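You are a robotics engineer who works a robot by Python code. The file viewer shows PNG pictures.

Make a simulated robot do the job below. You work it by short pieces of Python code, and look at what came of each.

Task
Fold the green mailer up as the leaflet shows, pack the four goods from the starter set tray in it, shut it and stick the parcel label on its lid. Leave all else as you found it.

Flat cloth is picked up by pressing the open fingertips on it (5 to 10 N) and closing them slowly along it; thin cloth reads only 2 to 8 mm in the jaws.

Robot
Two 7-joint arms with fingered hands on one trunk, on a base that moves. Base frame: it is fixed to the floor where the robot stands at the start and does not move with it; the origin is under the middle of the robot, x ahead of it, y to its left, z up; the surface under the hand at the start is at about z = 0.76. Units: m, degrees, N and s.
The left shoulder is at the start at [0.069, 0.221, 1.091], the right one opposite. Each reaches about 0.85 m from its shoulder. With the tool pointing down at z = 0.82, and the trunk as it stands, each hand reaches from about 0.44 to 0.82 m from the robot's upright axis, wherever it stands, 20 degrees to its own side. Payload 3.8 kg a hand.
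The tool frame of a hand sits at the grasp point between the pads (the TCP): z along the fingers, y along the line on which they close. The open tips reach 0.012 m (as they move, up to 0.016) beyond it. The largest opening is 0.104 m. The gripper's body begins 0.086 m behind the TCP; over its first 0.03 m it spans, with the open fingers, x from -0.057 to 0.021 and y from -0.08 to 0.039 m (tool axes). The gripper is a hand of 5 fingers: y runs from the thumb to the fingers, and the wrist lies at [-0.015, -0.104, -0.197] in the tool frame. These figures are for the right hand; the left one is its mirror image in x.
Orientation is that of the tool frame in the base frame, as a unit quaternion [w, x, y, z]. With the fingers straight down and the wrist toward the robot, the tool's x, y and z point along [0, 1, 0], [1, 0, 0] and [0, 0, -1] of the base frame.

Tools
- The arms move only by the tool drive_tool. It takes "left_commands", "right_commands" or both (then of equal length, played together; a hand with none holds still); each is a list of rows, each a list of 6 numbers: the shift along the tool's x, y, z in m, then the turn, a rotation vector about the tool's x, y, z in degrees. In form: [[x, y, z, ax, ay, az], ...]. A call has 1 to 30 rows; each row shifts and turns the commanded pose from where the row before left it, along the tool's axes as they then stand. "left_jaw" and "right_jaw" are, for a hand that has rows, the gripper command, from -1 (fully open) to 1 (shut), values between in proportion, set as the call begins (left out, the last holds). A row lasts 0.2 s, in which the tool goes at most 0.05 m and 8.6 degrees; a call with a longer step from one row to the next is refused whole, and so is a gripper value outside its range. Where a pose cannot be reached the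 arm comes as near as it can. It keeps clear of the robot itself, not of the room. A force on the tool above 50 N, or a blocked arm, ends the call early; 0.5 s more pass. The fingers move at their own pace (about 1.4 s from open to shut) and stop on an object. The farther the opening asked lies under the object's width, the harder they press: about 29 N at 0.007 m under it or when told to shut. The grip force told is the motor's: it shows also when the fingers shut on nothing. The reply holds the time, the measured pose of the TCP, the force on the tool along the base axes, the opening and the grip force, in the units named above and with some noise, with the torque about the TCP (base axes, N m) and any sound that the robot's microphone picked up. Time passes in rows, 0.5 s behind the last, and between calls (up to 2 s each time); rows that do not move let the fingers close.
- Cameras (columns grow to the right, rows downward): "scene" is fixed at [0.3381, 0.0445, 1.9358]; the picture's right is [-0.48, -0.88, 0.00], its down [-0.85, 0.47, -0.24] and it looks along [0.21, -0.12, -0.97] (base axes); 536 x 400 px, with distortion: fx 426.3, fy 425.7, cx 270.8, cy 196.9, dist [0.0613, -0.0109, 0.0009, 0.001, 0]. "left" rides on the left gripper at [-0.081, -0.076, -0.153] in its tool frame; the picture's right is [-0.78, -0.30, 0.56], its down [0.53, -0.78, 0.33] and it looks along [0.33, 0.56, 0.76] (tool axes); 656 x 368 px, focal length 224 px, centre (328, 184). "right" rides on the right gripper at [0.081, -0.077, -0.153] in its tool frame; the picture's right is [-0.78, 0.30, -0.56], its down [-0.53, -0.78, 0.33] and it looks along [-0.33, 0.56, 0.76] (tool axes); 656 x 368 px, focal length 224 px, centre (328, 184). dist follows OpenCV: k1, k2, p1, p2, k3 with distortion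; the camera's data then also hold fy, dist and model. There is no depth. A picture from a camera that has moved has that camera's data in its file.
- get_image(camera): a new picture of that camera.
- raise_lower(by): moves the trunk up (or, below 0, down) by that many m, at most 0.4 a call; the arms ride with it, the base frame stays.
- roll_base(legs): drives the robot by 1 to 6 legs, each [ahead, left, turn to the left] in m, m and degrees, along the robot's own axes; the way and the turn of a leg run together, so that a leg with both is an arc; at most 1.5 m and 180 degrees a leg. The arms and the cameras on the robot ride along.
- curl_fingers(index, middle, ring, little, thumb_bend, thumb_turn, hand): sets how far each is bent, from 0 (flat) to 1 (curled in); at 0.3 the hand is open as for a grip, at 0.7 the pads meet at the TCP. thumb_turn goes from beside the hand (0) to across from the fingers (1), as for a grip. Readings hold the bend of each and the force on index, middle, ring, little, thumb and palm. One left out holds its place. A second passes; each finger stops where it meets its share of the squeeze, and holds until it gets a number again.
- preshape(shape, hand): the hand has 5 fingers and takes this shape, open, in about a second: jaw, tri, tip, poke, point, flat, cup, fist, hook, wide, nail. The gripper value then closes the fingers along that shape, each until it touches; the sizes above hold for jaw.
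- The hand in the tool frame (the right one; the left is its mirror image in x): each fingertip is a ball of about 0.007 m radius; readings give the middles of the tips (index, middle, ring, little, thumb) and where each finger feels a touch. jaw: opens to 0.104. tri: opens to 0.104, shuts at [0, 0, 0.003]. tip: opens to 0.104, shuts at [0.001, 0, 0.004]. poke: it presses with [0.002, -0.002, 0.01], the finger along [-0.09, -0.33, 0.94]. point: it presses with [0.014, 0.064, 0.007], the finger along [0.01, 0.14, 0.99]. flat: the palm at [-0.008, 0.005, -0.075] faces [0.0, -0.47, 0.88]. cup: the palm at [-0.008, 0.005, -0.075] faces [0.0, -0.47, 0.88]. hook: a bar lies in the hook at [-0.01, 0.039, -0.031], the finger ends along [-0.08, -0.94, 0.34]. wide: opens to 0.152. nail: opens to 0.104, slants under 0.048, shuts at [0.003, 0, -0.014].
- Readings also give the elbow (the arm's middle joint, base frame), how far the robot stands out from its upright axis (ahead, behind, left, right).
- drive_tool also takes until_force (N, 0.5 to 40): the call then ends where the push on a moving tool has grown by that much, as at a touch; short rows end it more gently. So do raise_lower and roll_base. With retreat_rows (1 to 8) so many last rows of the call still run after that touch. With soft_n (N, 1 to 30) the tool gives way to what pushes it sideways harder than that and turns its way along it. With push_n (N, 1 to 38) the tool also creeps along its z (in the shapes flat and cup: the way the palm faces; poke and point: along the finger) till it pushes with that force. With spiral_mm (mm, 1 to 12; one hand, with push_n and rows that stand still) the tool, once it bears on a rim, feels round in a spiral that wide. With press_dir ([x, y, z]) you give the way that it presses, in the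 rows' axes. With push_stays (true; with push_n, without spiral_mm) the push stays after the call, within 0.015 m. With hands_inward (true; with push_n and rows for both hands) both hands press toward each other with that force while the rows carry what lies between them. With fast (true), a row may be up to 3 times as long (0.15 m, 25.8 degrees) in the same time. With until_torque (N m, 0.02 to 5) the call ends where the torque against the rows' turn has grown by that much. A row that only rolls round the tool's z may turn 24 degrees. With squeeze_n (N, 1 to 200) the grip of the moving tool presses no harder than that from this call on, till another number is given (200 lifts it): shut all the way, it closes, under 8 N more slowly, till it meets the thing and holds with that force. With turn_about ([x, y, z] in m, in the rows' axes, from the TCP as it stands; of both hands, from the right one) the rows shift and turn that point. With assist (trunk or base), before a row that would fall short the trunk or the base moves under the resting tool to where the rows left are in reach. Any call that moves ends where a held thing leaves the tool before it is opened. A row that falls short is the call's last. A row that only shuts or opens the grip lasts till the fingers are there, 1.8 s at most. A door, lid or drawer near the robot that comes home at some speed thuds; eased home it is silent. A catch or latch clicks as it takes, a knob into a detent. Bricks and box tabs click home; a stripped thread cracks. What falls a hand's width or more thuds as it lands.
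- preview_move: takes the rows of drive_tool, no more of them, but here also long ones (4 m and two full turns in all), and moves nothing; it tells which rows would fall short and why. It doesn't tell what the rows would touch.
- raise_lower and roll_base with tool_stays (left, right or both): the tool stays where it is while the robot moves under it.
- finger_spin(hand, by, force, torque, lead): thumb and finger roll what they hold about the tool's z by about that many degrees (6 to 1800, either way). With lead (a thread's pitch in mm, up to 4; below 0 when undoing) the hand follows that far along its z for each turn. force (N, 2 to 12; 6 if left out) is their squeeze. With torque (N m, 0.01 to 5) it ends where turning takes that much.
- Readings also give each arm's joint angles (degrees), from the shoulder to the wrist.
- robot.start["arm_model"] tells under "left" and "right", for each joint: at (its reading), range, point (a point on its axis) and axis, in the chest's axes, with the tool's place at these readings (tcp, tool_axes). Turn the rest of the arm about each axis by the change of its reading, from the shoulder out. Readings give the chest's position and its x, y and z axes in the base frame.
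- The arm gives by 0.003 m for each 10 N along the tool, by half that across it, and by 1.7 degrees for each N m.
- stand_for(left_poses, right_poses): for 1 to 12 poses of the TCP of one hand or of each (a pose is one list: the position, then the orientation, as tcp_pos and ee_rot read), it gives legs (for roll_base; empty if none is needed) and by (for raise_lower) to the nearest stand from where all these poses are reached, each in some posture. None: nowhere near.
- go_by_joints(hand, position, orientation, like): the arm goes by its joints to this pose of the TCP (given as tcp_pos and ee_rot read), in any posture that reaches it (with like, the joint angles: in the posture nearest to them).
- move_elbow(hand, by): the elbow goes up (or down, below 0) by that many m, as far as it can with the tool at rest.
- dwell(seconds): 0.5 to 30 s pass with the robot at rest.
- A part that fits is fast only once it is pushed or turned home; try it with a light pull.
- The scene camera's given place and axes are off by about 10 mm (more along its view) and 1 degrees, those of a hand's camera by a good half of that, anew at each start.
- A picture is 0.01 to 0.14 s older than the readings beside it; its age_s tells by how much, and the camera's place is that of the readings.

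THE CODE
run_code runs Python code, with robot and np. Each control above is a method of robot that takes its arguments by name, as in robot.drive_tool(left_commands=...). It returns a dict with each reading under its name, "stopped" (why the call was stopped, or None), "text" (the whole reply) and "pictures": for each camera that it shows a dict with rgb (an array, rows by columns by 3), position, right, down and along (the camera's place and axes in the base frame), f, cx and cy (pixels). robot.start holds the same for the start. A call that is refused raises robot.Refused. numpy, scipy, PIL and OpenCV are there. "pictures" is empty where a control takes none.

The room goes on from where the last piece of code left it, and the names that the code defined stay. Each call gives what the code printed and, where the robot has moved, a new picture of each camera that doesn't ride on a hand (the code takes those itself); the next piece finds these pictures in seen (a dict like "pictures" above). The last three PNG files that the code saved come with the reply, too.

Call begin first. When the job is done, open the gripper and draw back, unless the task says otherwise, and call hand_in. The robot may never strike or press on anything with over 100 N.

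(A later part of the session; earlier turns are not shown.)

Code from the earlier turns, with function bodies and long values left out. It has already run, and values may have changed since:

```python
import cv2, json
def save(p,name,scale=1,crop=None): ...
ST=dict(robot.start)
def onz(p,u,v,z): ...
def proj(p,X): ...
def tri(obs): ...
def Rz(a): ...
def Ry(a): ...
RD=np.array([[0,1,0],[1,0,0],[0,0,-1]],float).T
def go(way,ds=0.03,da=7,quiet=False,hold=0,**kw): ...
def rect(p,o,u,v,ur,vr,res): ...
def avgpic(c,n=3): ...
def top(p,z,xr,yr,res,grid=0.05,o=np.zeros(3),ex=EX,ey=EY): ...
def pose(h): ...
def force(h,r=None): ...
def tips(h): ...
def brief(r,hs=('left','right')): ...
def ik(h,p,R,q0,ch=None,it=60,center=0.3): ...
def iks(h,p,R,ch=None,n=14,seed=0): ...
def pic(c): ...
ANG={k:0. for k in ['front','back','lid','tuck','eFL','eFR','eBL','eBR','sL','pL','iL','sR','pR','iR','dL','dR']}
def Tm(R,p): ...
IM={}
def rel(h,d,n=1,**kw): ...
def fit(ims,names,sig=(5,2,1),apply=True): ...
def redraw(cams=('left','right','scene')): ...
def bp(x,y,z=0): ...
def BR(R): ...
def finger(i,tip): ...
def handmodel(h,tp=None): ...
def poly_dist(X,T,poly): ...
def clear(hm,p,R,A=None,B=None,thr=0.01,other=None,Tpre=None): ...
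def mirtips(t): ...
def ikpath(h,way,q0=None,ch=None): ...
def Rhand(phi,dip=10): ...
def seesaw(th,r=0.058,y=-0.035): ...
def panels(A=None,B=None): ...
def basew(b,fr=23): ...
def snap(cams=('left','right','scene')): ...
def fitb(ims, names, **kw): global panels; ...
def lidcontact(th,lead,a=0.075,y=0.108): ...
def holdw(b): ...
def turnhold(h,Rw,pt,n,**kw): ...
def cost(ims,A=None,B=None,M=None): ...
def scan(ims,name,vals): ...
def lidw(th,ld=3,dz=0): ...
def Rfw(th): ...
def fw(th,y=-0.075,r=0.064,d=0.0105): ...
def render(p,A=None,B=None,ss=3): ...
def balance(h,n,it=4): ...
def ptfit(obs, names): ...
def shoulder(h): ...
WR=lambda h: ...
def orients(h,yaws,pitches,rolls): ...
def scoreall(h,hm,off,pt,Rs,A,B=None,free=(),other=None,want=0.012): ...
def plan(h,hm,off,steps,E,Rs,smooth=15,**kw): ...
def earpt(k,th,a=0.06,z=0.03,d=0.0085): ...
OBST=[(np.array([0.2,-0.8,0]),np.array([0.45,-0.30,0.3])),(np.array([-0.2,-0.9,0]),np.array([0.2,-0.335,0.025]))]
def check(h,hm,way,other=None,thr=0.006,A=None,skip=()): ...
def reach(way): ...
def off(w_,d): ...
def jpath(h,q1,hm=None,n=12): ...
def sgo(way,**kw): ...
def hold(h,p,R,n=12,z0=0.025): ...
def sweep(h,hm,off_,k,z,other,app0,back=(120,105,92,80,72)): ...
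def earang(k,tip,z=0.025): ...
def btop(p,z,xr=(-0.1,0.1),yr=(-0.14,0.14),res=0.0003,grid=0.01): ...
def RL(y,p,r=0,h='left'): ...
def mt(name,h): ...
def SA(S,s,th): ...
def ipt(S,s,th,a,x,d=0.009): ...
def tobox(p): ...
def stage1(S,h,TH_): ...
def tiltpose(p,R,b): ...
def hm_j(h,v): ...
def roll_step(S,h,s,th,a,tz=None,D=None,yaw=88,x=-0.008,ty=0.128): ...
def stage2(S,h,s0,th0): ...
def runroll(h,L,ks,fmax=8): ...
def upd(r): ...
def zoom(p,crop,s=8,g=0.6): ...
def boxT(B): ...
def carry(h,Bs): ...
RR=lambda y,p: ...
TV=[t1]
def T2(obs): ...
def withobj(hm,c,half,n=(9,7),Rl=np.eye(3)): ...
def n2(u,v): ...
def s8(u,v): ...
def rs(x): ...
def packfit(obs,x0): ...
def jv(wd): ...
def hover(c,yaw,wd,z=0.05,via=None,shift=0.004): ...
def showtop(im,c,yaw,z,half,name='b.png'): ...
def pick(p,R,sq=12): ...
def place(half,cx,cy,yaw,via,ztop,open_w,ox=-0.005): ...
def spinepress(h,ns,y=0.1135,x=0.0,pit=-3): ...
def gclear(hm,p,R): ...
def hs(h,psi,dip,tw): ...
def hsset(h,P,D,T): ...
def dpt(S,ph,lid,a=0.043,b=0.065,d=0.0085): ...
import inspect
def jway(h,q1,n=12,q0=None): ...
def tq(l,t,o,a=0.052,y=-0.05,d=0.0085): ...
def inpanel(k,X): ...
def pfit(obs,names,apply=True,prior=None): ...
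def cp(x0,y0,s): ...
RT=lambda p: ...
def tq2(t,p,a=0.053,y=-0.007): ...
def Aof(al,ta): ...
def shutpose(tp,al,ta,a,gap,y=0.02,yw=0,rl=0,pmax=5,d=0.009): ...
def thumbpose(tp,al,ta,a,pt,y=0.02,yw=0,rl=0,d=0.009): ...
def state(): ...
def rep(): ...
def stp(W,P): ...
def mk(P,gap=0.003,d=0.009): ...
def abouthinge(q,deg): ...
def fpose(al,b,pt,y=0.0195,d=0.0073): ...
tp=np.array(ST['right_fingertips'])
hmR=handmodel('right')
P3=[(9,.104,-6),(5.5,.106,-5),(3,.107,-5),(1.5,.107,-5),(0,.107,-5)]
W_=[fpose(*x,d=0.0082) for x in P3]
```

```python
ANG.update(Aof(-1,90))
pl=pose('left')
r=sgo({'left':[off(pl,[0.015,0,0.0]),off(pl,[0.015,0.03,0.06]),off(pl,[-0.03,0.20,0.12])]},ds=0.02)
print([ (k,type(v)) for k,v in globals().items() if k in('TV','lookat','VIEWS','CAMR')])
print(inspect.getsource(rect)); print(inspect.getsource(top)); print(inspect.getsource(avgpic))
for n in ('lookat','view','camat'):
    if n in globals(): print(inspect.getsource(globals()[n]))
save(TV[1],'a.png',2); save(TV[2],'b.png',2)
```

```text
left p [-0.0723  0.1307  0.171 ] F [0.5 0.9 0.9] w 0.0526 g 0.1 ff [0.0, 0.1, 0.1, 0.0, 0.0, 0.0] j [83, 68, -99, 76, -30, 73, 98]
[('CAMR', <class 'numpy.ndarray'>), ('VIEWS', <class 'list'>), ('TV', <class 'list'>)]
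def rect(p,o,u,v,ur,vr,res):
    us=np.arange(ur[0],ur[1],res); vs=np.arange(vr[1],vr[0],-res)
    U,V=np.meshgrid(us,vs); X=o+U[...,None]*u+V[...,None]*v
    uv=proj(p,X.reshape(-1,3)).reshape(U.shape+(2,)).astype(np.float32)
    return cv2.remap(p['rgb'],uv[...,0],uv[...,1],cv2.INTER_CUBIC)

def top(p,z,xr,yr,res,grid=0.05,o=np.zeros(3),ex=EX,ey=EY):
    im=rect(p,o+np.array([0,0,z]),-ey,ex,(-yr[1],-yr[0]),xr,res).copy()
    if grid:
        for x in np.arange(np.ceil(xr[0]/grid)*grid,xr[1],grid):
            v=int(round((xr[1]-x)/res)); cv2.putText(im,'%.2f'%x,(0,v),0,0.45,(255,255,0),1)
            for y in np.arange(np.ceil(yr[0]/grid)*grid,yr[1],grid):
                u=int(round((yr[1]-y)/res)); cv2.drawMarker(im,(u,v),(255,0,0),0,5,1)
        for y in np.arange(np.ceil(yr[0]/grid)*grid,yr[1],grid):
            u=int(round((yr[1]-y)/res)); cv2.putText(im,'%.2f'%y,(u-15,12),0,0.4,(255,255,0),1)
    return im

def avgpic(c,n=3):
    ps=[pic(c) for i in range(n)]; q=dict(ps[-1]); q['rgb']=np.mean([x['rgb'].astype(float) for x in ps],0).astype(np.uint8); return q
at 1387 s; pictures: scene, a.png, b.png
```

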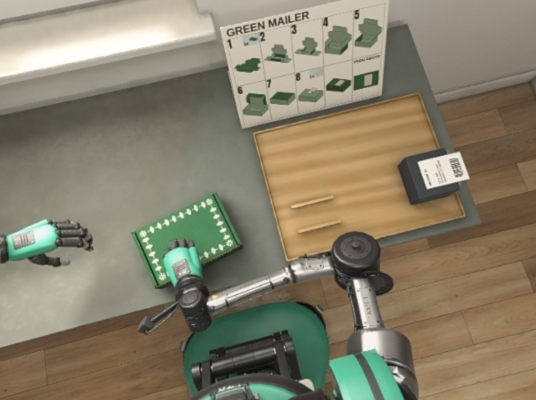

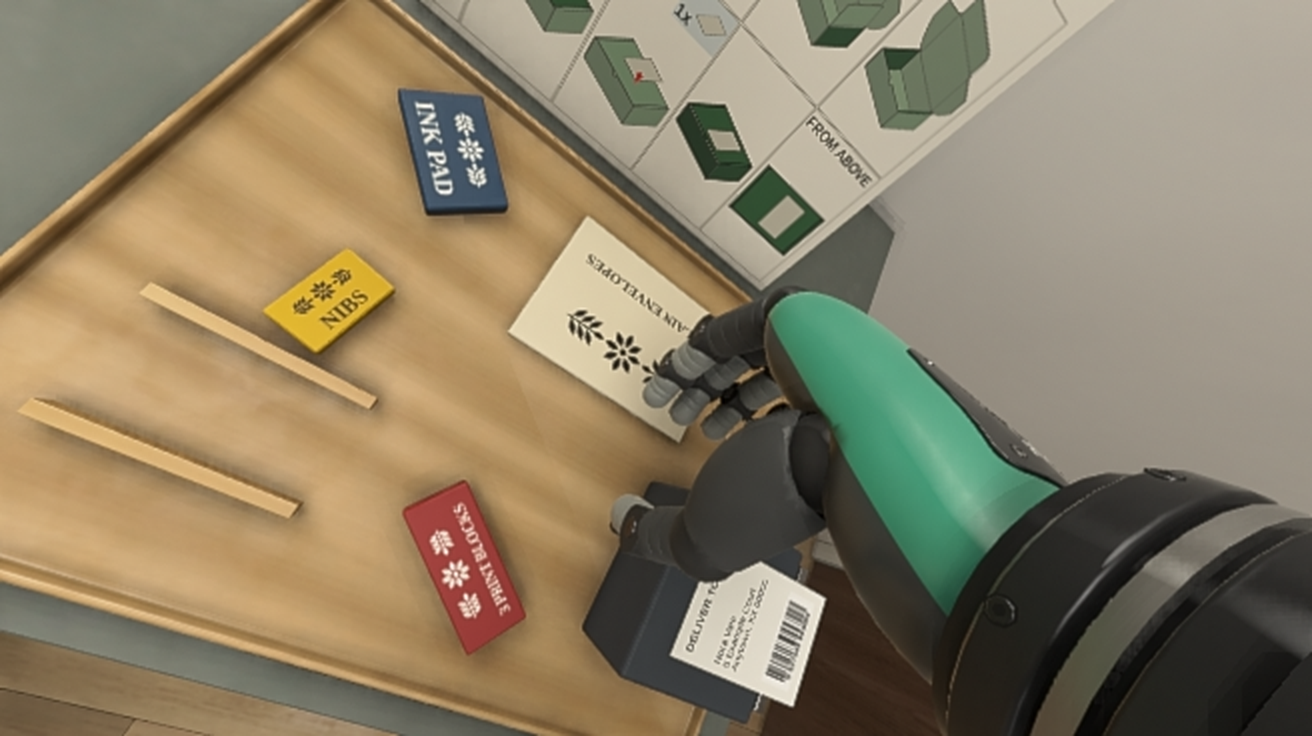

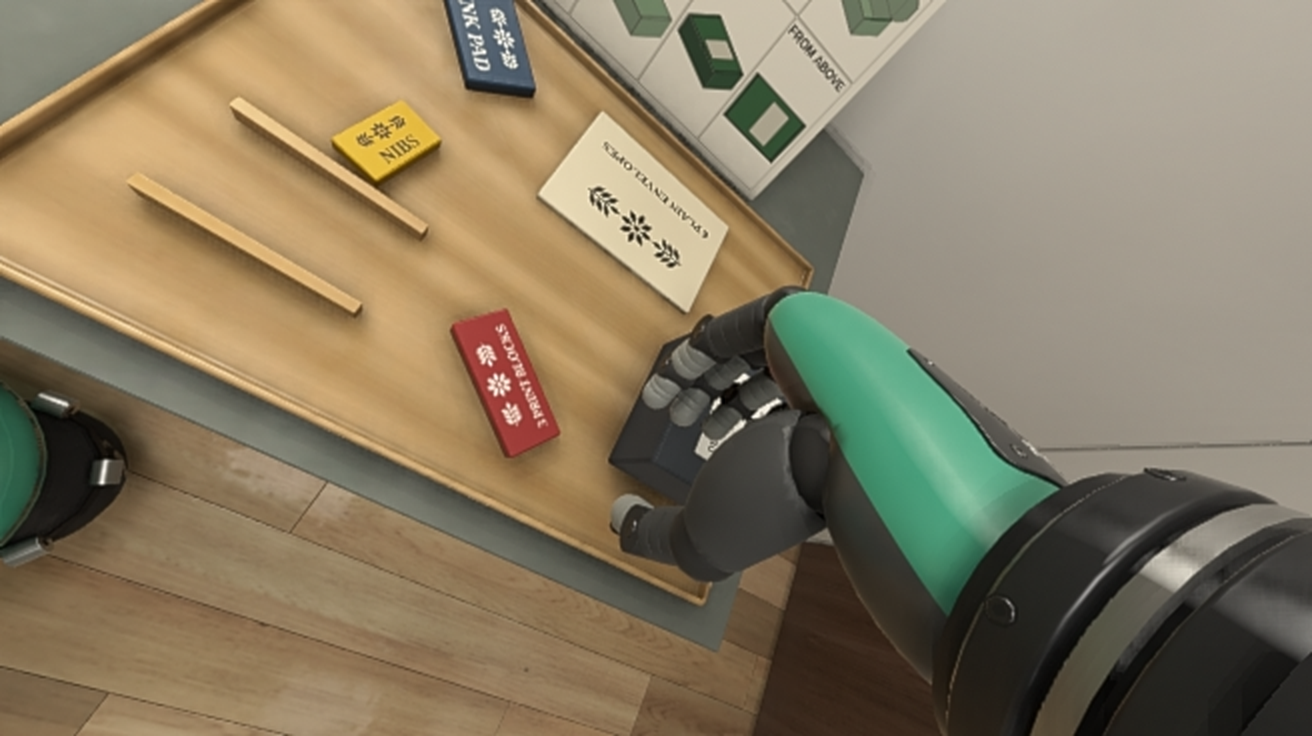

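```python
pr=pose('right')
r=sgo({'right':[off(pr,[0,0,0.04]),(np.array([-0.06,-0.27,0.25]),Rz(15)@Ry(-5)@RD)],'left':[pose('left'),(np.array([-0.08,0.16,0.22]),pose('left')[1])]},ds=0.02)
print({k:v for k,v in ST.items() if not k.startswith(('left','right')) and k not in('pictures','text')})
r=upd(robot.roll_base(legs=[[0,-0.36,0]])); print(r['stopped']); brief(r)
print({k:v for k,v in ST.items() if not k.startswith(('left','right')) and k not in('pictures','text')})
print(shoulder('left'),shoulder('right'))
p=avgpic('right'); save(p,'a.png',2); LV=[p]
```

```text
w 15 (left hand)': "the force on the tool changed by as much as was asked; the commanded pose now lies on the row's line, as far along as the tool got", 'stopped in row 12 (left hand)': "the force on the tool changed by as much as was asked; the commanded pose now lies on the row's line, as far along as the tool got", 'stopped in row 11 (left hand)': "the force on the tool changed by as much as was asked; the commanded pose now lies on the row's line, as far along as the tool got", 'stopped in row 23 (right hand)': "the force on the tool changed by as much as was asked; the commanded pose now lies on the row's line, as far along as the tool got", 'stopped in row 17 (right hand)': "the force on the tool changed by as much as was asked; the commanded pose now lies on the row's line, as far along as the tool got", 'stopped in row 11 (right hand)': "the force on the tool changed by as much as was asked; the commanded pose now lies on the row's line, as far along as the tool got", 'stopped in row 18 (right hand)': "the force on the tool changed by as much as was asked; the commanded pose now lies on the row's line, as far along as the tool got", 'stopped in row 12 (right hand)': "the force on the tool changed by as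 much as was asked; the commanded pose now lies on the row's line, as far along as the tool got", 'stopped in row 16 (right hand)': "the force on the tool changed by as much as was asked; the commanded pose now lies on the row's line, as far along as the tool got"}
None
left p [-0.0812 -0.197   0.2209] F [ 0.3  0.7 -0.3] w 0.0526 g 0.1 ff [0.0, 0.0, 0.0, 0.0, 0.0, 0.1] j [92, 73, -102, 76, -30, 79, 101]
right p [-0.0603 -0.629   0.2516] F [-0.8  0.4  0.2] w 0.051 g 0.0 ff [0.1, 0.0, 0.0, 0.1, 0.0, 0.1] j [70, 53, -68, 128, 45, -77, 57]
{'stopped': None, 'clock': 1393.4, 'trunk travel left (down, up)': [-0.291, 0.165], 'robot x, y, heading': [0.04, -0.1511, -14.6], 'stands out': [0.525, 0.38, 0.557, 0.503], 'chest position': [0.034, -0.1432, 1.219], 'chest axes': [[0.9655, -0.2497, -0.0735], [0.2502, 0.9682, -0.0021], [0.0717, -0.0164, 0.9973]], 'arm_model': {'left': {'at': [76.72, 26.02, -48.26, 120.77, 42.09, -115.17, 62.19], 'range': [[-66.0, 170.0], [-23.0, 147.0], [-147.0, 147.0], [2.0, 144.0], [-164.0, 164.0], [-115.0, 115.0], [-172.0, 172.0]], 'point': [[0.0397, 0.1521, 0.0002], [0.0397, 0.2212, 0.0002], [0.1163, 0.2596, -0.0179], [0.3091, 0.3294, -0.0431], [0.334, 0.2464, 0.0231], [0.3245, 0.0679, 0.1564], [0.3659, 0.0679, 0.1202]], 'axis': [[0.0, -1.0, 0.0001], [0.2295, 0.0001, 0.9733], [-0.8747, -0.4386, 0.2062], [0.113, -0.5983, -0.7932], [0.0426, 0.8005, -0.5978], [-0.5816, -0.4666, -0.6664], [-0.7534, -0.0001, 0.6576]], 'slides': [False, False, False, False, False, False, False], 'tcp': [0.4673, 0.0529, -0.0151], 'tool_axes': [[-0.0002, 1.0, 0.0], [0.9786, 0.0002, 0.2059], [0.2059, 0.0, -0.9786]]}, 'right': {'at': [41.12, 130.29, -26.44, 142.57, 92.52, -38.12, 44.2], 'range': [[-66.0, 170.0], [-23.0, 147.0], [-147.0, 147.0], [2.0, 144.0], [-164.0, 164.0], [-115.0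, 115.0], [-172.0, 172.0]], 'point': [[0.0397, -0.152, 0.0002], [0.0397, -0.221, 0.0002], [0.0024, -0.2879, 0.0429], [-0.058, -0.4523, 0.1523], [0.0482, -0.4276, 0.1496], [0.2452, -0.3315, 0.1085], [0.2867, -0.3315, 0.0723]], 'axis': [[0.0, -1.0, 0.0001], [-0.7531, 0.0, -0.6579], [-0.4254, -0.7627, 0.4871], [-0.1139, 0.5791, 0.8073], [0.8835, 0.4306, -0.1842], [0.4589, -0.717, 0.5247], [0.753, 0.0004, -0.658]], 'slides': [False, False, False, False, False, False, False], 'tcp': [0.388, -0.3164, -0.0631], 'tool_axes': [[-0.0002, 1.0, 0.0003], [0.9787, 0.0001, 0.2053], [0.2053, 0.0004, -0.9787]]}}, 'stopped in row 15 (right hand)': "the force on the tool changed by as much as was asked; the commanded pose now lies on the row's line, as far along as the tool got", 'stopped in row 5 (left hand)': "the force on the tool changed by as much as was asked; the commanded pose now lies on the row's line, as far along as the tool got", 'stopped in row 25 (right hand)': "the force on the tool changed by as much as was asked; the commanded pose now lies on the row's line, as far along as the tool got", 'stopped in row 9 (left hand)': "the force on the tool changed by as much as was asked; the commanded pose now lies on the row's line, as far along as the tool got", 'stopped in row 10 (right hand)': "the force on the tool changed by as much as was asked; the commanded pose now lies on the row's line, as far along as the tool got", 'stopped in row 13 (right hand)': "the force on the tool changed by as much as was asked; the commanded pose now lies on the row's line, as far along as the tool got", 'stopped in row 9 (right hand)': "the force on the tool changed by as much as was asked; the commanded pose now lies on the row's line, as far along as the tool got", 'stopped in row 7 (right hand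)': 'the held thing left the tool; the commanded pose is now the measured one', 'stopped in row 20 (left hand)': "the force on the tool changed by as much as was asked; the commanded pose now lies on the row's line, as far along as the tool got", 'stopped in row 20 (right hand)': "the force on the tool changed by as much as was asked; the commanded pose now lies on the row's line, as far along as the tool got", 'stopped in row 10 (left hand)': "the force on the tool changed by as much as was asked; the commanded pose now lies on the row's line, as far along as the tool got", 'stopped in row 6 (left hand)': "the force on the tool changed by as much as was asked; the commanded pose now lies on the row's line, as far along as the tool got", 'stopped in row 14 (right hand)': "the force on the tool changed by as much as was asked; the commanded pose now lies on the row's line, as far along as the tool got", 'stopped in row 3 (right hand)': 'the held thing left the tool; the commanded pose is now the measured one', 'stopped in row 2 (left hand)': 'the held thing left the tool; the commanded pose is now the measured one', 'stopped in row 14 (left hand)': "the force on the tool changed by as much as was asked; the commanded pose now lies on the row's line, as far along as the tool got", 'heard': 'click, click', 'stopped in row 13 (left hand)': "the force on the tool changed by as much as was asked; the commanded pose now lies on the row's line, as far along as the tool got", 'stopped in row 2 (right hand)': 'the held thing left the tool; the commanded pose is now the measured one', 'stopped in row 15 (left hand)': "the force on the tool changed by as much as was asked; the commanded pose now lies on the row's line, as far along as the tool got", 'stopped in row 12 (left hand)':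 "the force on the tool changed by as much as was asked; the commanded pose now lies on the row's line, as far along as the tool got", 'stopped in row 11 (left hand)': "the force on the tool changed by as much as was asked; the commanded pose now lies on the row's line, as far along as the tool got", 'stopped in row 23 (right hand)': "the force on the tool changed by as much as was asked; the commanded pose now lies on the row's line, as far along as the tool got", 'stopped in row 17 (right hand)': "the force on the tool changed by as much as was asked; the commanded pose now lies on the row's line, as far along as the tool got", 'stopped in row 11 (right hand)': "the force on the tool changed by as much as was asked; the commanded pose now lies on the row's line, as far along as the tool got", 'stopped in row 18 (right hand)': "the force on the tool changed by as much as was asked; the commanded pose now lies on the row's line, as far along as the tool got", 'stopped in row 12 (right hand)': "the force on the tool changed by as much as was asked; the commanded pose now lies on the row's line, as far along as the tool got", 'stopped in row 16 (right hand)': "the force on the tool changed by as much as was asked; the commanded pose now lies on the row's line, as far along as the tool got"}
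[-0.489  -0.3082  0.4558] [-0.4897 -0.7505  0.4567]
at 1393 s; pictures: scene, a.png
```

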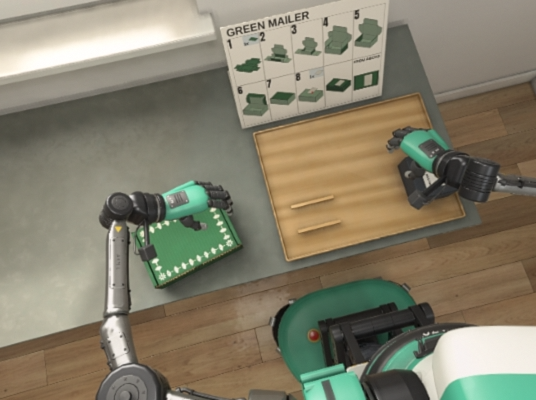

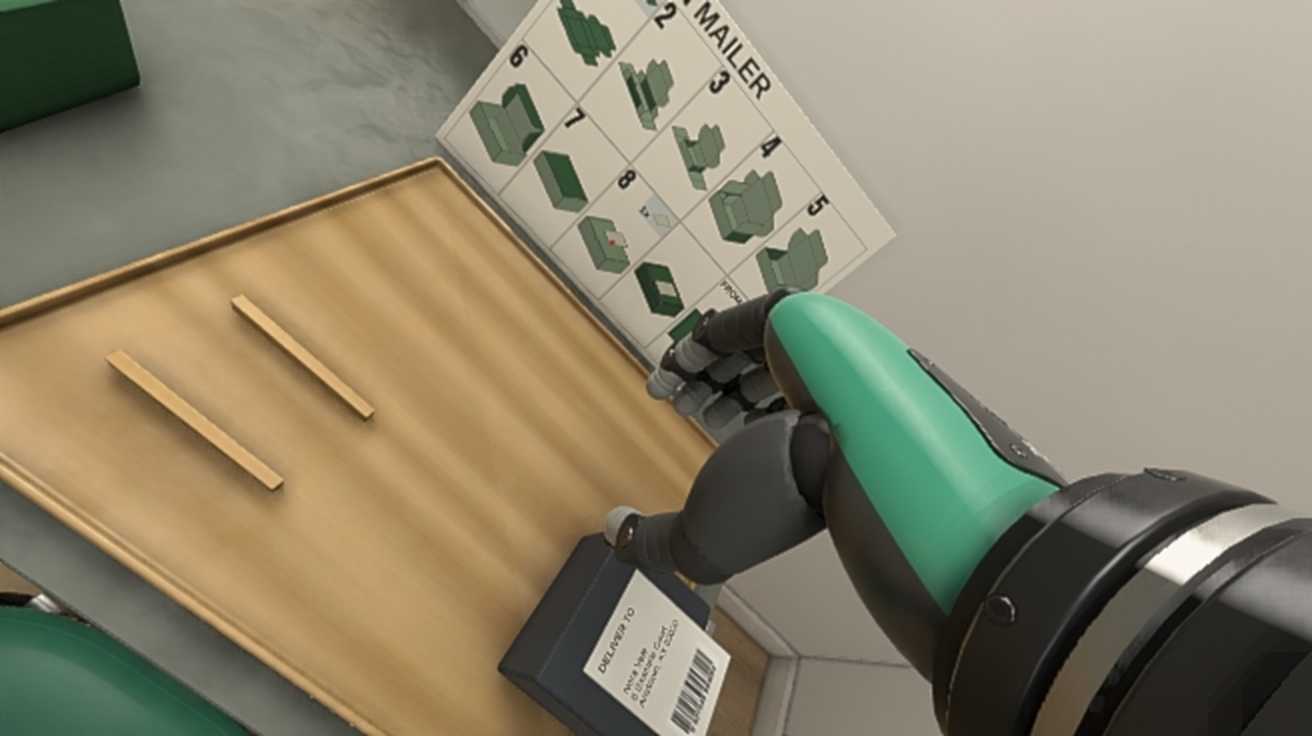

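```python
def camto(h,target,dist,R,u=200,v=184):
    cpos=np.array([0.081,-0.077,-0.153]); al=np.array([-0.33,0.56,0.76]); rt=np.array([-0.78,0.30,-0.56]); dn=np.array([-0.53,-0.78,0.33])
    if h=='left': cpos=cpos*[-1,1,1]; al=al*[-1,1,1]; rt=np.array([-0.78,-0.30,0.56]); dn=np.array([0.53,-0.78,0.33])
    d=al+rt*(u-328)/224+dn*(v-184)/224; d/=np.linalg.norm(d)
    return (np.array(target,float)-R@(cpos+d*dist),R)
Xc,e=tri([(TV[1],388,105),(TV[2],382,59)]); print(Xc,e)
hmR=handmodel('right')
q=camto('right',Xc+[0,0.05,0.0],0.25,Rz(5)@Ry(-28)@RD,u=235,v=120)
X=hmR[0]@q[1].T+q[0]; print(q[0],X.min(0).round(3),X.max(0).round(3),ikpath('right',[q]))
print(check('right',hmR,[q]))
```

```text
[ 0.2364 -0.6756  0.063 ] [0.00025530504777519645, 0.00025530504777523217]
[ 0.1632 -0.7458  0.0718] [-0.019 -0.792  0.053] [ 0.196 -0.673  0.197] [([49, 38, -63, 72, -2, -25, 69], np.float64(0.0), 61, [-0.31, -0.91, 0.29])]
 seg 0 {('obst', 2): -8, ('obst', 0): -3}
False
at 1393 s; pictures: none, as the robot has not moved
```

```python
q=camto('right',Xc+[0,0.04,0.0],0.30,Rz(5)@Ry(-15)@RD,u=260,v=90)
X=hmR[0]@q[1].T+q[0]; print(q[0],X.min(0).round(3),X.max(0).round(3),ikpath('right',[q]))
mid=(np.array([0.05,-0.68,0.21]),Rz(8)@Ry(-12)@RD)
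if check('right',hmR,[mid,q]):
    r=sgo({'right':[mid,q]},ds=0.02); p=avgpic('right',4); LV.append(p); save(p,'a.png',2)
```

```text
[ 0.1025 -0.763   0.0834] [-0.047 -0.807  0.072] [ 0.142 -0.688  0.247] [([53, 49, -68, 87, 24, -38, 54], np.float64(0.0), 57, [-0.32, -0.95, 0.33])]
 seg 1 {('obst', 2): -13}
at 1393 s; pictures: none, as the robot has not moved
```

```python
q=(np.array([0.11,-0.715,0.165]),Rz(5)@Ry(-15)@RD)
if check('right',hmR,[mid,q]):
    r=sgo({'right':[mid,q]},ds=0.02); p=avgpic('right',4); LV.append(p); save(p,'a.png',2)
```

```text
right p [ 0.1081 -0.7156  0.1629] F [-0.5 -0.3 -0.1] w 0.051 g 0.1 ff [0.1, 0.0, 0.0, 0.1, 0.0, 0.0] j [63, 47, -70, 94, 30, -50, 54]
at 1396 s; pictures: scene, a.png
```

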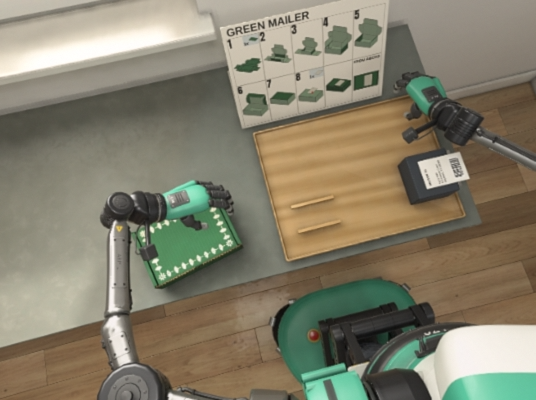

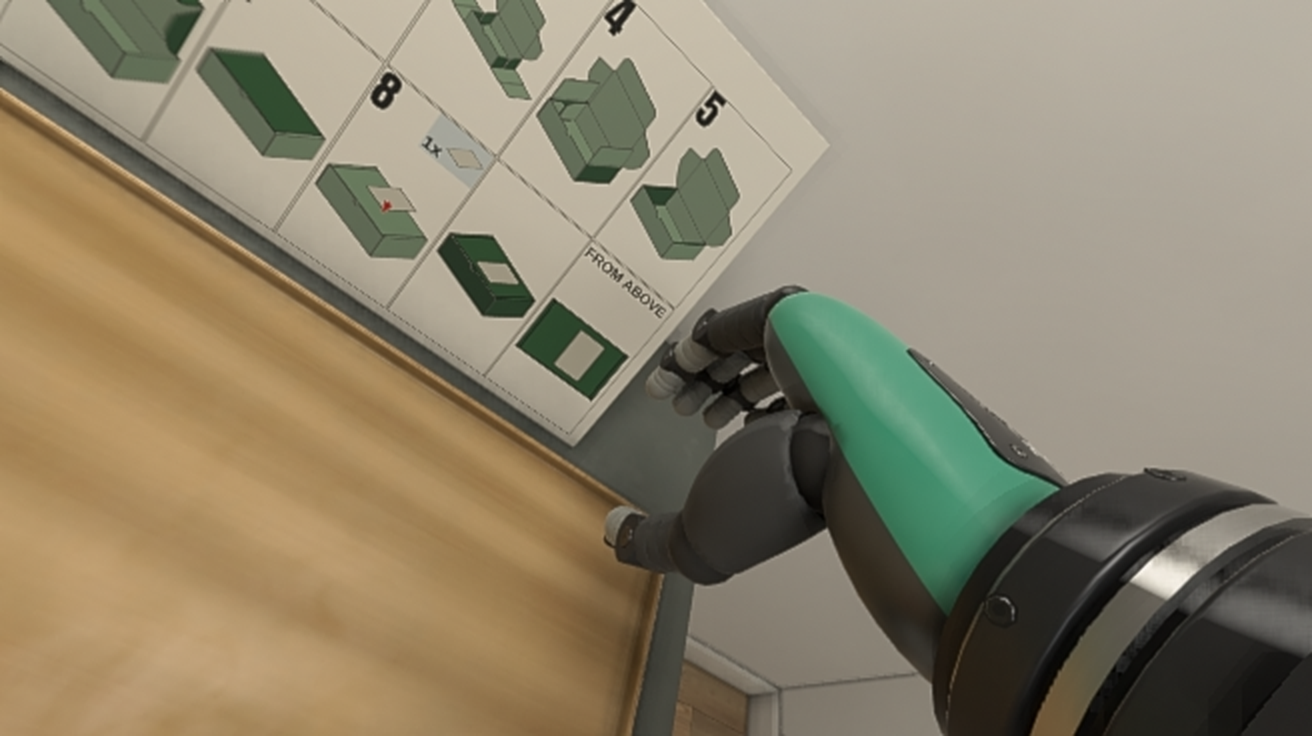

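```python
p=LV[-1]
src=np.float32([[385,67],[675,308],[570,433],[275,231]])/2-0.25
dst=np.float32([[30,30],[1230,30],[1230,630],[30,630]])
Hh=cv2.getPerspectiveTransform(src,dst)
im=cv2.warpPerspective(p['rgb'],Hh,(1260,660),flags=cv2.INTER_CUBIC)
im2=(np.clip(im/200.,0,1)**0.7*255).astype(np.uint8); save(im2,'a.png')
sub=im[200:620,840:1230].astype(float); g=sub[...,1]-sub[...,0]; lum=sub.mean(2)
m=(g>12)
ys,xs=np.where(m); print('green',xs.min()+840,xs.max()+840,ys.min()+200,ys.max()+200)
yc=int(ys.mean()); row=lum[yc-20:yc+20].mean(0); print(np.round(row[::4]).astype(int).tolist())
def cross(r,th): 
    s=np.sign(r-th); i=np.where(s[1:]!=s[:-1])[0]; return (i+(th-r[i])/(r[i+1]-r[i])).round(1)
print(cross(row,90)+840)
xs_=cross(row,90); xc=int((xs_[1]+xs_[2])/2); col=lum[:,xc-15:xc+15].mean(1); print(cross(col,90)+200)
```

```text
green 863 1202 272 475
[143, 172, 177, 144, 93, 58, 44, 37, 37, 48, 55, 55, 54, 53, 53, 53, 53, 53, 53, 53, 52, 52, 52, 52, 52, 52, 52, 52, 52, 52, 52, 51, 51, 51, 51, 52, 51, 52, 50, 47, 47, 64, 100, 134, 145, 142, 138, 137, 137, 136, 136, 136, 136, 136, 136, 136, 135, 135, 135, 135, 135, 135, 135, 135, 136, 136, 139, 143, 142, 120, 83, 54, 45, 47, 50, 51, 51, 51, 51, 52, 51, 51, 51, 51, 52, 53, 53, 47, 37, 34, 39, 50, 79, 130, 170, 175, 157, 138]
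[ 856.2 1007.  1119.3 1209. ]
[267.6 295.8 454.  480.7]
at 1396 s; pictures: a.png
```

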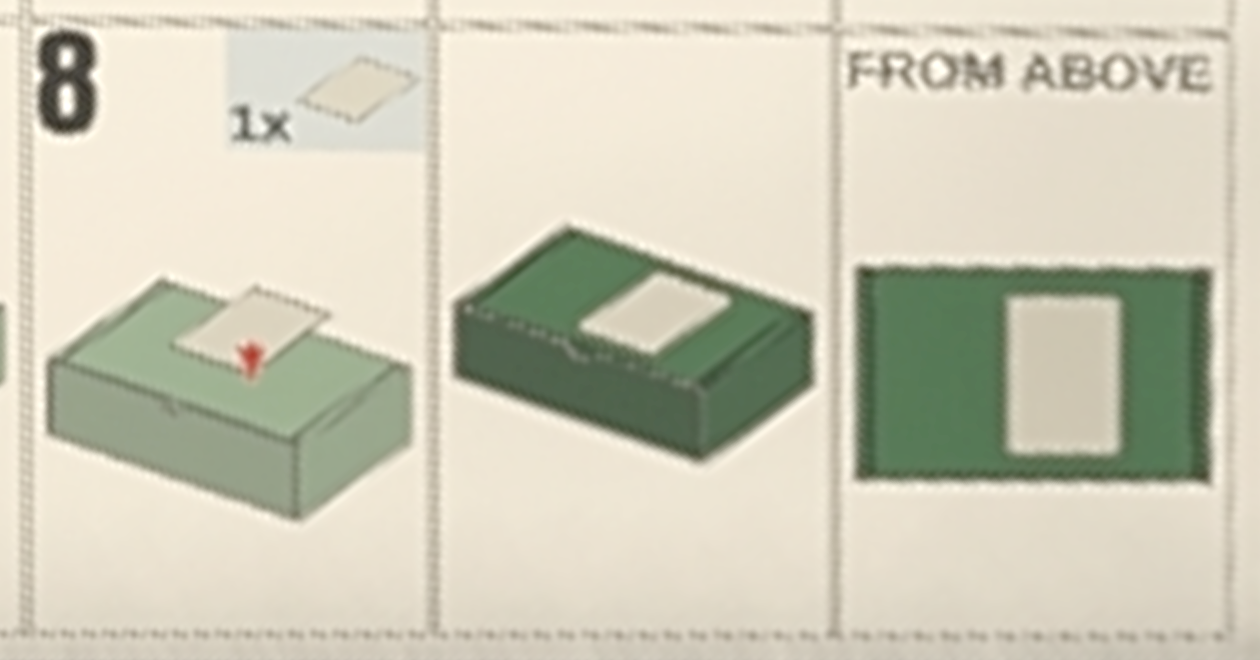

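```python
a=cp(0,0,2)
C=[tri([(TV[1],*a(*u)),(LV[0],*a(*v))]) for u,v in [((669,654),(584,672)),((826,599),(730,658))]]
print(C)
tgt=np.array([-0.07,-0.80,0.09])
q1=(np.array([-0.0,-0.90,0.21]),Rz(25)@Ry(-5)@RD)
q2=(np.array([-0.03,-0.97,0.16]),Rz(80)@Ry(-20)@RD)
print(ikpath('right',[q1,q2])); 
mid=(np.array([0.07,-0.75,0.23]),Rz(10)@Ry(-10)@RD)
print(check('right',hmR,[mid,q1]))
r=sgo({'right':[mid,q1]},ds=0.025); p=avgpic('right',3); LV.append(p); save(p,'a.png',2)
```

```text
[(array([-0.1052, -0.7353,  0.0786]), [0.0015105651528748902, 0.0015105651528747313]), (array([-0.0298, -0.8477,  0.0805]), [0.0008304730459242776, 0.0008304730459243712])]
[([63, 81, -65, 100, 91, -43, -10], np.float64(0.0), 44, [-0.42, -1.04, 0.43]), ([56, 55, -40, 39, 119, -98, -103], np.float64(0.0), 17, [-0.33, -0.98, 0.36])]
True
right p [ 0.0004 -0.8994  0.2088] F [ 0.4  0.5 -0.2] w 0.051 g 0.1 ff [0.0, 0.1, 0.1, 0.0, 0.1, 0.0] j [63, 82, -66, 100, 91, -42, -10]
at 1399 s; pictures: scene, a.png
```

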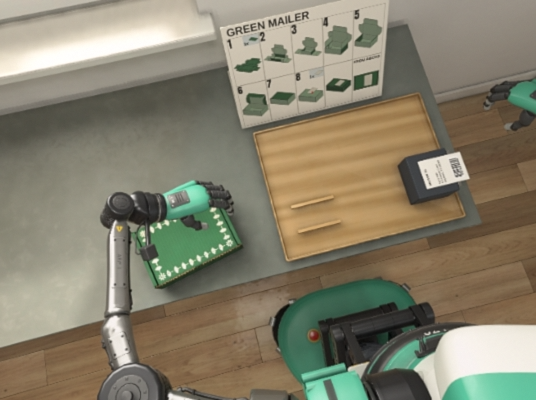

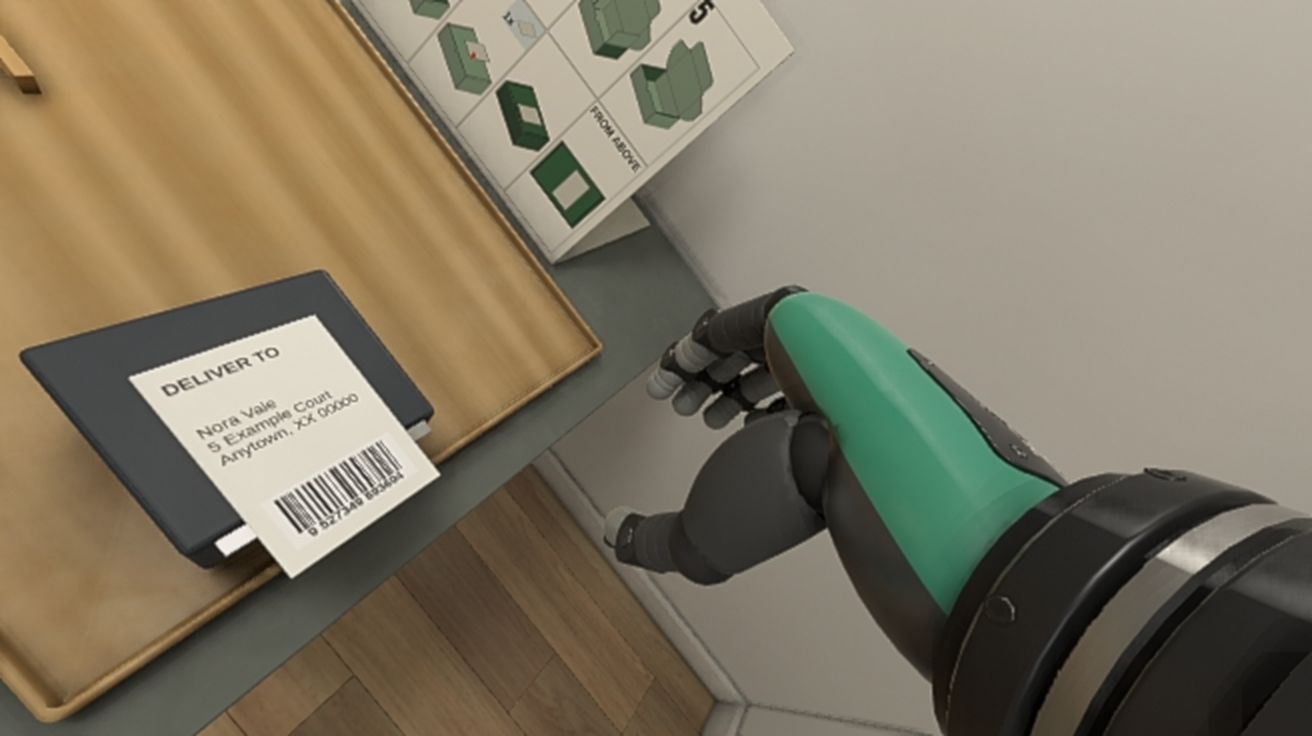

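```python
p=LV[-1]
def corner(p,u,v,w=4):
    g=cv2.cvtColor(p['rgb'],cv2.COLOR_RGB2GRAY); c=np.float32([[[u,v]]])
    return cv2.cornerSubPix(g,c,(w,w),(-1,-1),(3,30,0.01))[0,0]
obsL={'TL':[(TV[1],a(669,654)),(LV[0],a(584,672)),(p,a(129,377))],'TR':[(LV[0],a(637,571)),(p,a(316,314))],'BR':[(TV[1],a(826,599)),(LV[0],a(730,658)),(p,a(440,475))],'BL':[(TV[1],a(792,706)),(p,a(291,579))]}
LC={}
for k,o in obsL.items():
    X,e=tri([(pp,*uv) for pp,uv in o]); LC[k]=X; print(k,X.round(4),np.round(e,4))
for k,uv in dict(dTL=(20,354),dTR=(324,269),dBR=(434,413),dBL=(186,556),bar1=(222,555),bar2=(430,430)).items(): print(k,onz(p,*a(*uv),0.079).round(4))
RSUP=np.array([[0,0,1],[-1,0,0],[0,-1,0.]]); RPRO=Ry(-90)@RD
def RG(kind,az,th): return Rz(az)@Ry(th)@(RSUP if kind=='B' else RPRO)
for kind in 'AB':
    for dy in (0,-0.15,-0.3):
        s=iks('right',np.array([-0.067,-0.84-dy,0.08]),RG(kind,90,0),n=8); print(kind,'pick, base dy',dy,[(o[0].round().astype(int).tolist(),round(o[1])) for o in s[:2]])
    for dx,dy in ((0,0.36),(-0.1,0.36),(-0.1,0.5),(0,0.5)):
        s=iks('right',bp(-0.05,-0.02,0.11)-[dx,dy,0],RG(kind,13,20),n=8); print(kind,'place, base',dx,dy,[(o[0].round().astype(int).tolist(),round(o[1])) for o in s[:2]])
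```

```text
TL [-0.1061 -0.7334  0.0815] [0.0017 0.002  0.0016]
TR [-0.0311 -0.7336  0.0841] [0.0007 0.0007]
BR [-0.0305 -0.8471  0.0809] [0.0007 0.0013 0.0012]
BL [-0.1068 -0.8475  0.0782] [0.0011 0.0011]
dTL [-0.1289 -0.7078  0.079 ]
dTR [-0.0114 -0.7064  0.079 ]
dBR [-0.0123 -0.814   0.079 ]
dBL [-0.1287 -0.8143  0.079 ]
bar1 [-0.1203 -0.8217  0.079 ]
bar2 [-0.0202 -0.8216  0.079 ]
A pick, base dy 0 []
A pick, base dy -0.15 []
A pick, base dy -0.3 []
A place, base 0 0.36 [([14, 25, -77, 98, -99, -67, 113], 46), ([-21, 0, -34, 98, 22, 37, -37], 23)]
A place, base -0.1 0.36 [([24, 20, -72, 86, -94, -60, 120], 43), ([-5, -4, -30, 86, 25, 32, -34], 19)]
A place, base -0.1 0.5 [([20, 42, -66, 97, -97, -58, 132], 40), ([54, 42, -110, 97, -75, -81, 134], 34)]
A place, base 0 0.5 [([14, 50, -76, 109, -99, -70, 127], 35), ([-32, 3, -11, 109, -6, 33, 1], 26)]
B pick, base dy 0 [([62, 62, -92, 61, -31, 72, -119], 43), ([31, 54, -37, 61, -63, 83, -108], 32)]
B pick, base dy -0.15 [([60, 59, -89, 82, -40, 52, -102], 58), ([25, 48, -36, 82, 106, -69, 91], 46)]
B pick, base dy -0.3 [([34, 38, -51, 88, 96, -56, 107], 56), ([60, 45, -90, 88, -55, 38, -82], 56)]
B place, base 0 0.36 [([64, 22, -98, 118, 23, -85, -92], 26), ([80, 18, -111, 118, -148, 79, 101], 16)]
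B place, base -0.1 0.36 [([68, 21, -94, 102, 31, -74, -102], 41), ([82, 18, -107, 102, -142, 67, 88], 22)]
B place, base -0.1 0.5 [([64, 47, -89, 117, 31, -66, -112], 27), ([60, 47, -85, 117, -150, 67, 66], 14)]
B place, base 0 0.5 [([52, 53, -87, 134, 18, -75, -105], 10), ([-24, -19, -17, 134, -17, -76, 165], 4)]
at 1399 s; pictures: none, as the robot has not moved
```

```python
r=upd(robot.roll_base(legs=[[0,-0.15,0]])); print(r['stopped']); brief(r,['right'])
OBST[2]=(np.array([-0.13,-0.85,0]),np.array([-0.01,-0.705,0.083]))
tgt=(np.array([-0.068,-0.93,0.12]),RG('B',85,10))
q,e,mg,P_=ik('right',tgt[0],tgt[1],np.array([60,59,-89,82,-40,52,-102.]),None); print(q.round(),e,mg)
WJ=jway('right',q,12)
for w_ in WJ[::2]:
    X=hmR[0]@w_[1].T+w_[0]; print(w_[0].round(2),X.min(0).round(2),X.max(0).round(2))
print(check('right',hmR,WJ,thr=0.02),reach({'right':WJ}))
save(pic('right'),'a.png',1.5)
```

```text
None
right p [ 0.0006 -1.0491  0.2089] F [-0.3 -0.4  0. ] w 0.051 g 0.0 ff [0.0, 0.0, 0.0, 0.0, 0.0, 0.1] j [63, 81, -66, 100, 91, -42, -10]
[ 51.  71. -70.  90. -57.  59. -88.] 3.7125392812479746e-16 54.27073137516814
[ 0.04 -1.08  0.21] [-0.12 -1.11  0.2 ] [ 0.08 -1.02  0.38]
[ 0.09 -1.1   0.24] [-0.11 -1.14  0.24] [ 0.12 -1.04  0.36]
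[ 0.12 -1.08  0.28] [-0.1  -1.12  0.23] [ 0.13 -1.02  0.34]
[ 0.11 -1.02  0.29] [-0.09 -1.15  0.23] [ 0.12 -0.96  0.32]
[ 0.06 -0.95  0.25] [-0.1  -1.14  0.2 ] [ 0.06 -0.91  0.29]
[-0.02 -0.92  0.17] [-0.1  -1.11  0.12] [ 0.01 -0.91  0.27]
True True
at 1401 s; pictures: scene, a.png
```

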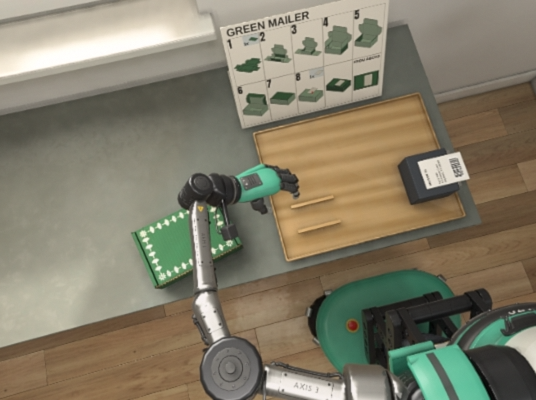

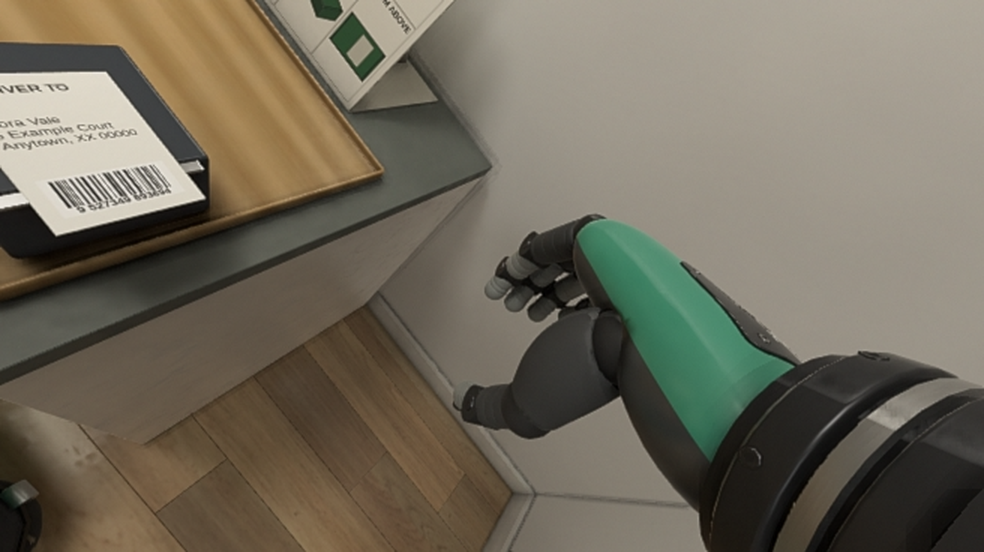

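```python
print(onz(pic('right'),492/1.5,168/1.5,0.0))
r=go({'right':WJ},ds=0.025,da=7)
r=sgo({'right':[(np.array([-0.068,-0.91,0.085]),RG('B',90,0))]},ds=0.015)
p=avgpic('right',3); LV.append(p); save(p,'a.png',2)
```

```text
[ 0.4131 -0.8792  0.    ]
right p [-0.0689 -0.9274  0.1229] F [ 0.  -0.5 -0.6] w 0.051 g 0.1 ff [0.1, 0.0, 0.0, 0.0, 0.0, 0.0] j [64, 72, -85, 90, -51, 57, -90]
right p [-0.0667 -0.9117  0.0843] F [ 0.5  0.1 -0.3] w 0.051 g 0.1 ff [0.0, 0.0, 0.1, 0.0, 0.0, 0.1] j [58, 63, -86, 75, -38, 61, -109]
at 1412 s; pictures: scene, a.png
```

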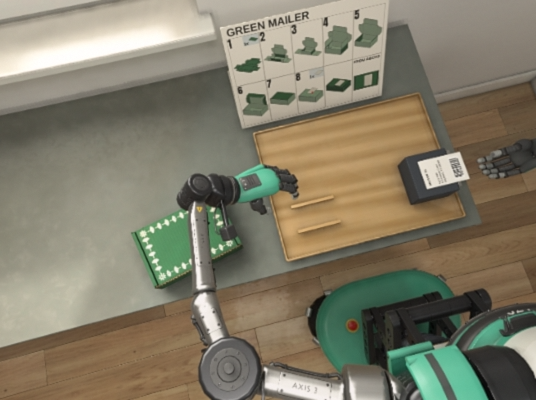

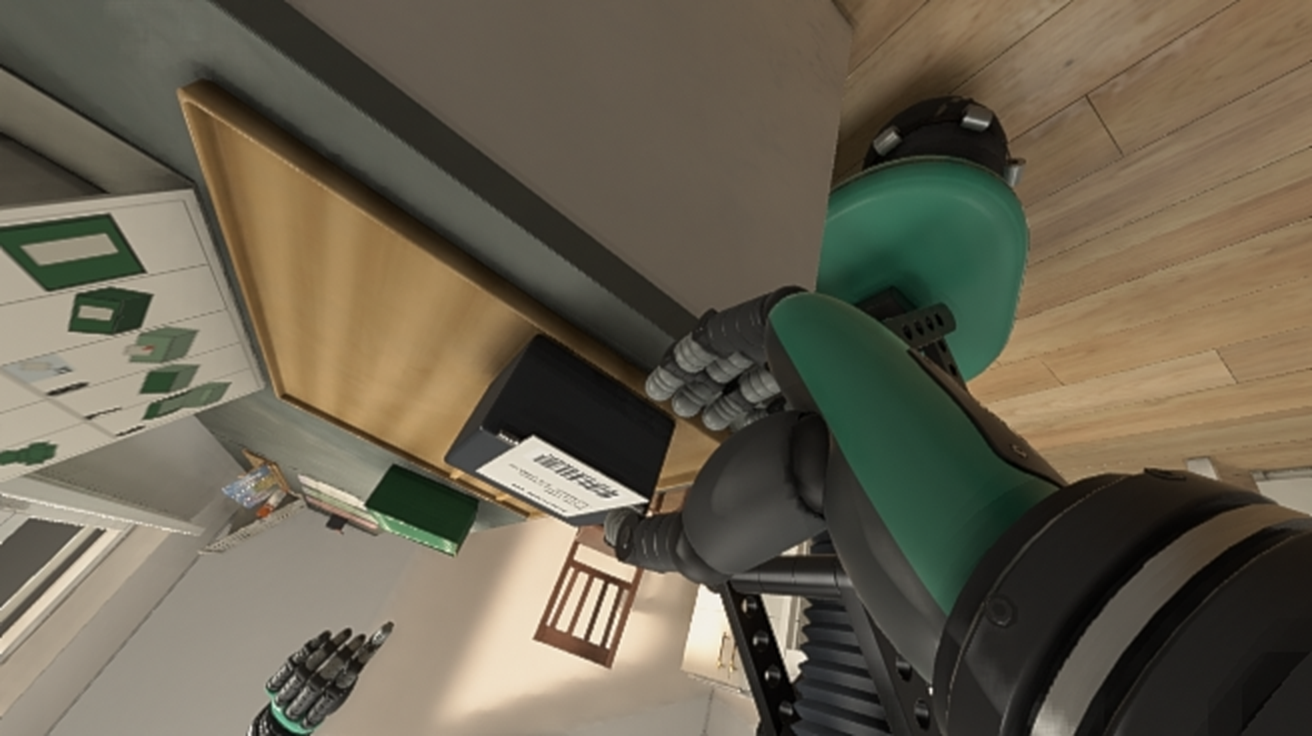

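```python
r=sgo({'right':[(np.array([-0.10,-0.945,0.07]),RG('B',90,0)),(np.array([-0.11,-0.945,0.0]),RG('B',90,0))]},ds=0.015)
p2=avgpic('right',3); LV.append(p2)
r=sgo({'right':[(np.array([-0.09,-0.945,0.085]),RG('B',90,0)),(np.array([-0.068,-0.89,0.081]),RG('B',90,0))]},ds=0.015)
p3=avgpic('right',3); LV.append(p3)
def cropat(p,X,w=60,h=45,s=9):
    u,v=proj(p,X)[0]; x0=int(np.clip(u-w,0,656-2*w)); y0=int(np.clip(v-h,0,368-2*h)); return zoom(p,(x0,y0,x0+2*w,y0+2*h),s,0.5),(x0,y0)
O_=[]
for n,pp in zip('abc',(LV[-3],p2,p3)):
    im,o=cropat(pp,np.array([-0.068,-0.81,0.07]),70,55,8); O_.append(o)
    for X in LC.values():
        u,v=(proj(pp,X)[0]-o+.5)*8-.5; cv2.circle(im,(int(u),int(v)),3,(255,0,0),-1)
    save(im,n+'.png')
print(O_)
```

```text
right p [-0.1096 -0.9432 -0.0019] F [0.9 0.6 0.1] w 0.051 g 0.0 ff [0.0, 0.0, 0.0, 0.0, 0.1, 0.1] j [47, 58, -84, 62, -33, 63, -124]
right p [-0.0681 -0.8925  0.0807] F [-0.8 -0.  -0.5] w 0.051 g 0.1 ff [0.1, 0.0, 0.1, 0.1, 0.0, 0.1] j [58, 62, -86, 77, -39, 58, -107]
[(215, 176), (135, 232), (219, 175)]
at 1417 s; pictures: scene, a.png, b.png, c.png
```

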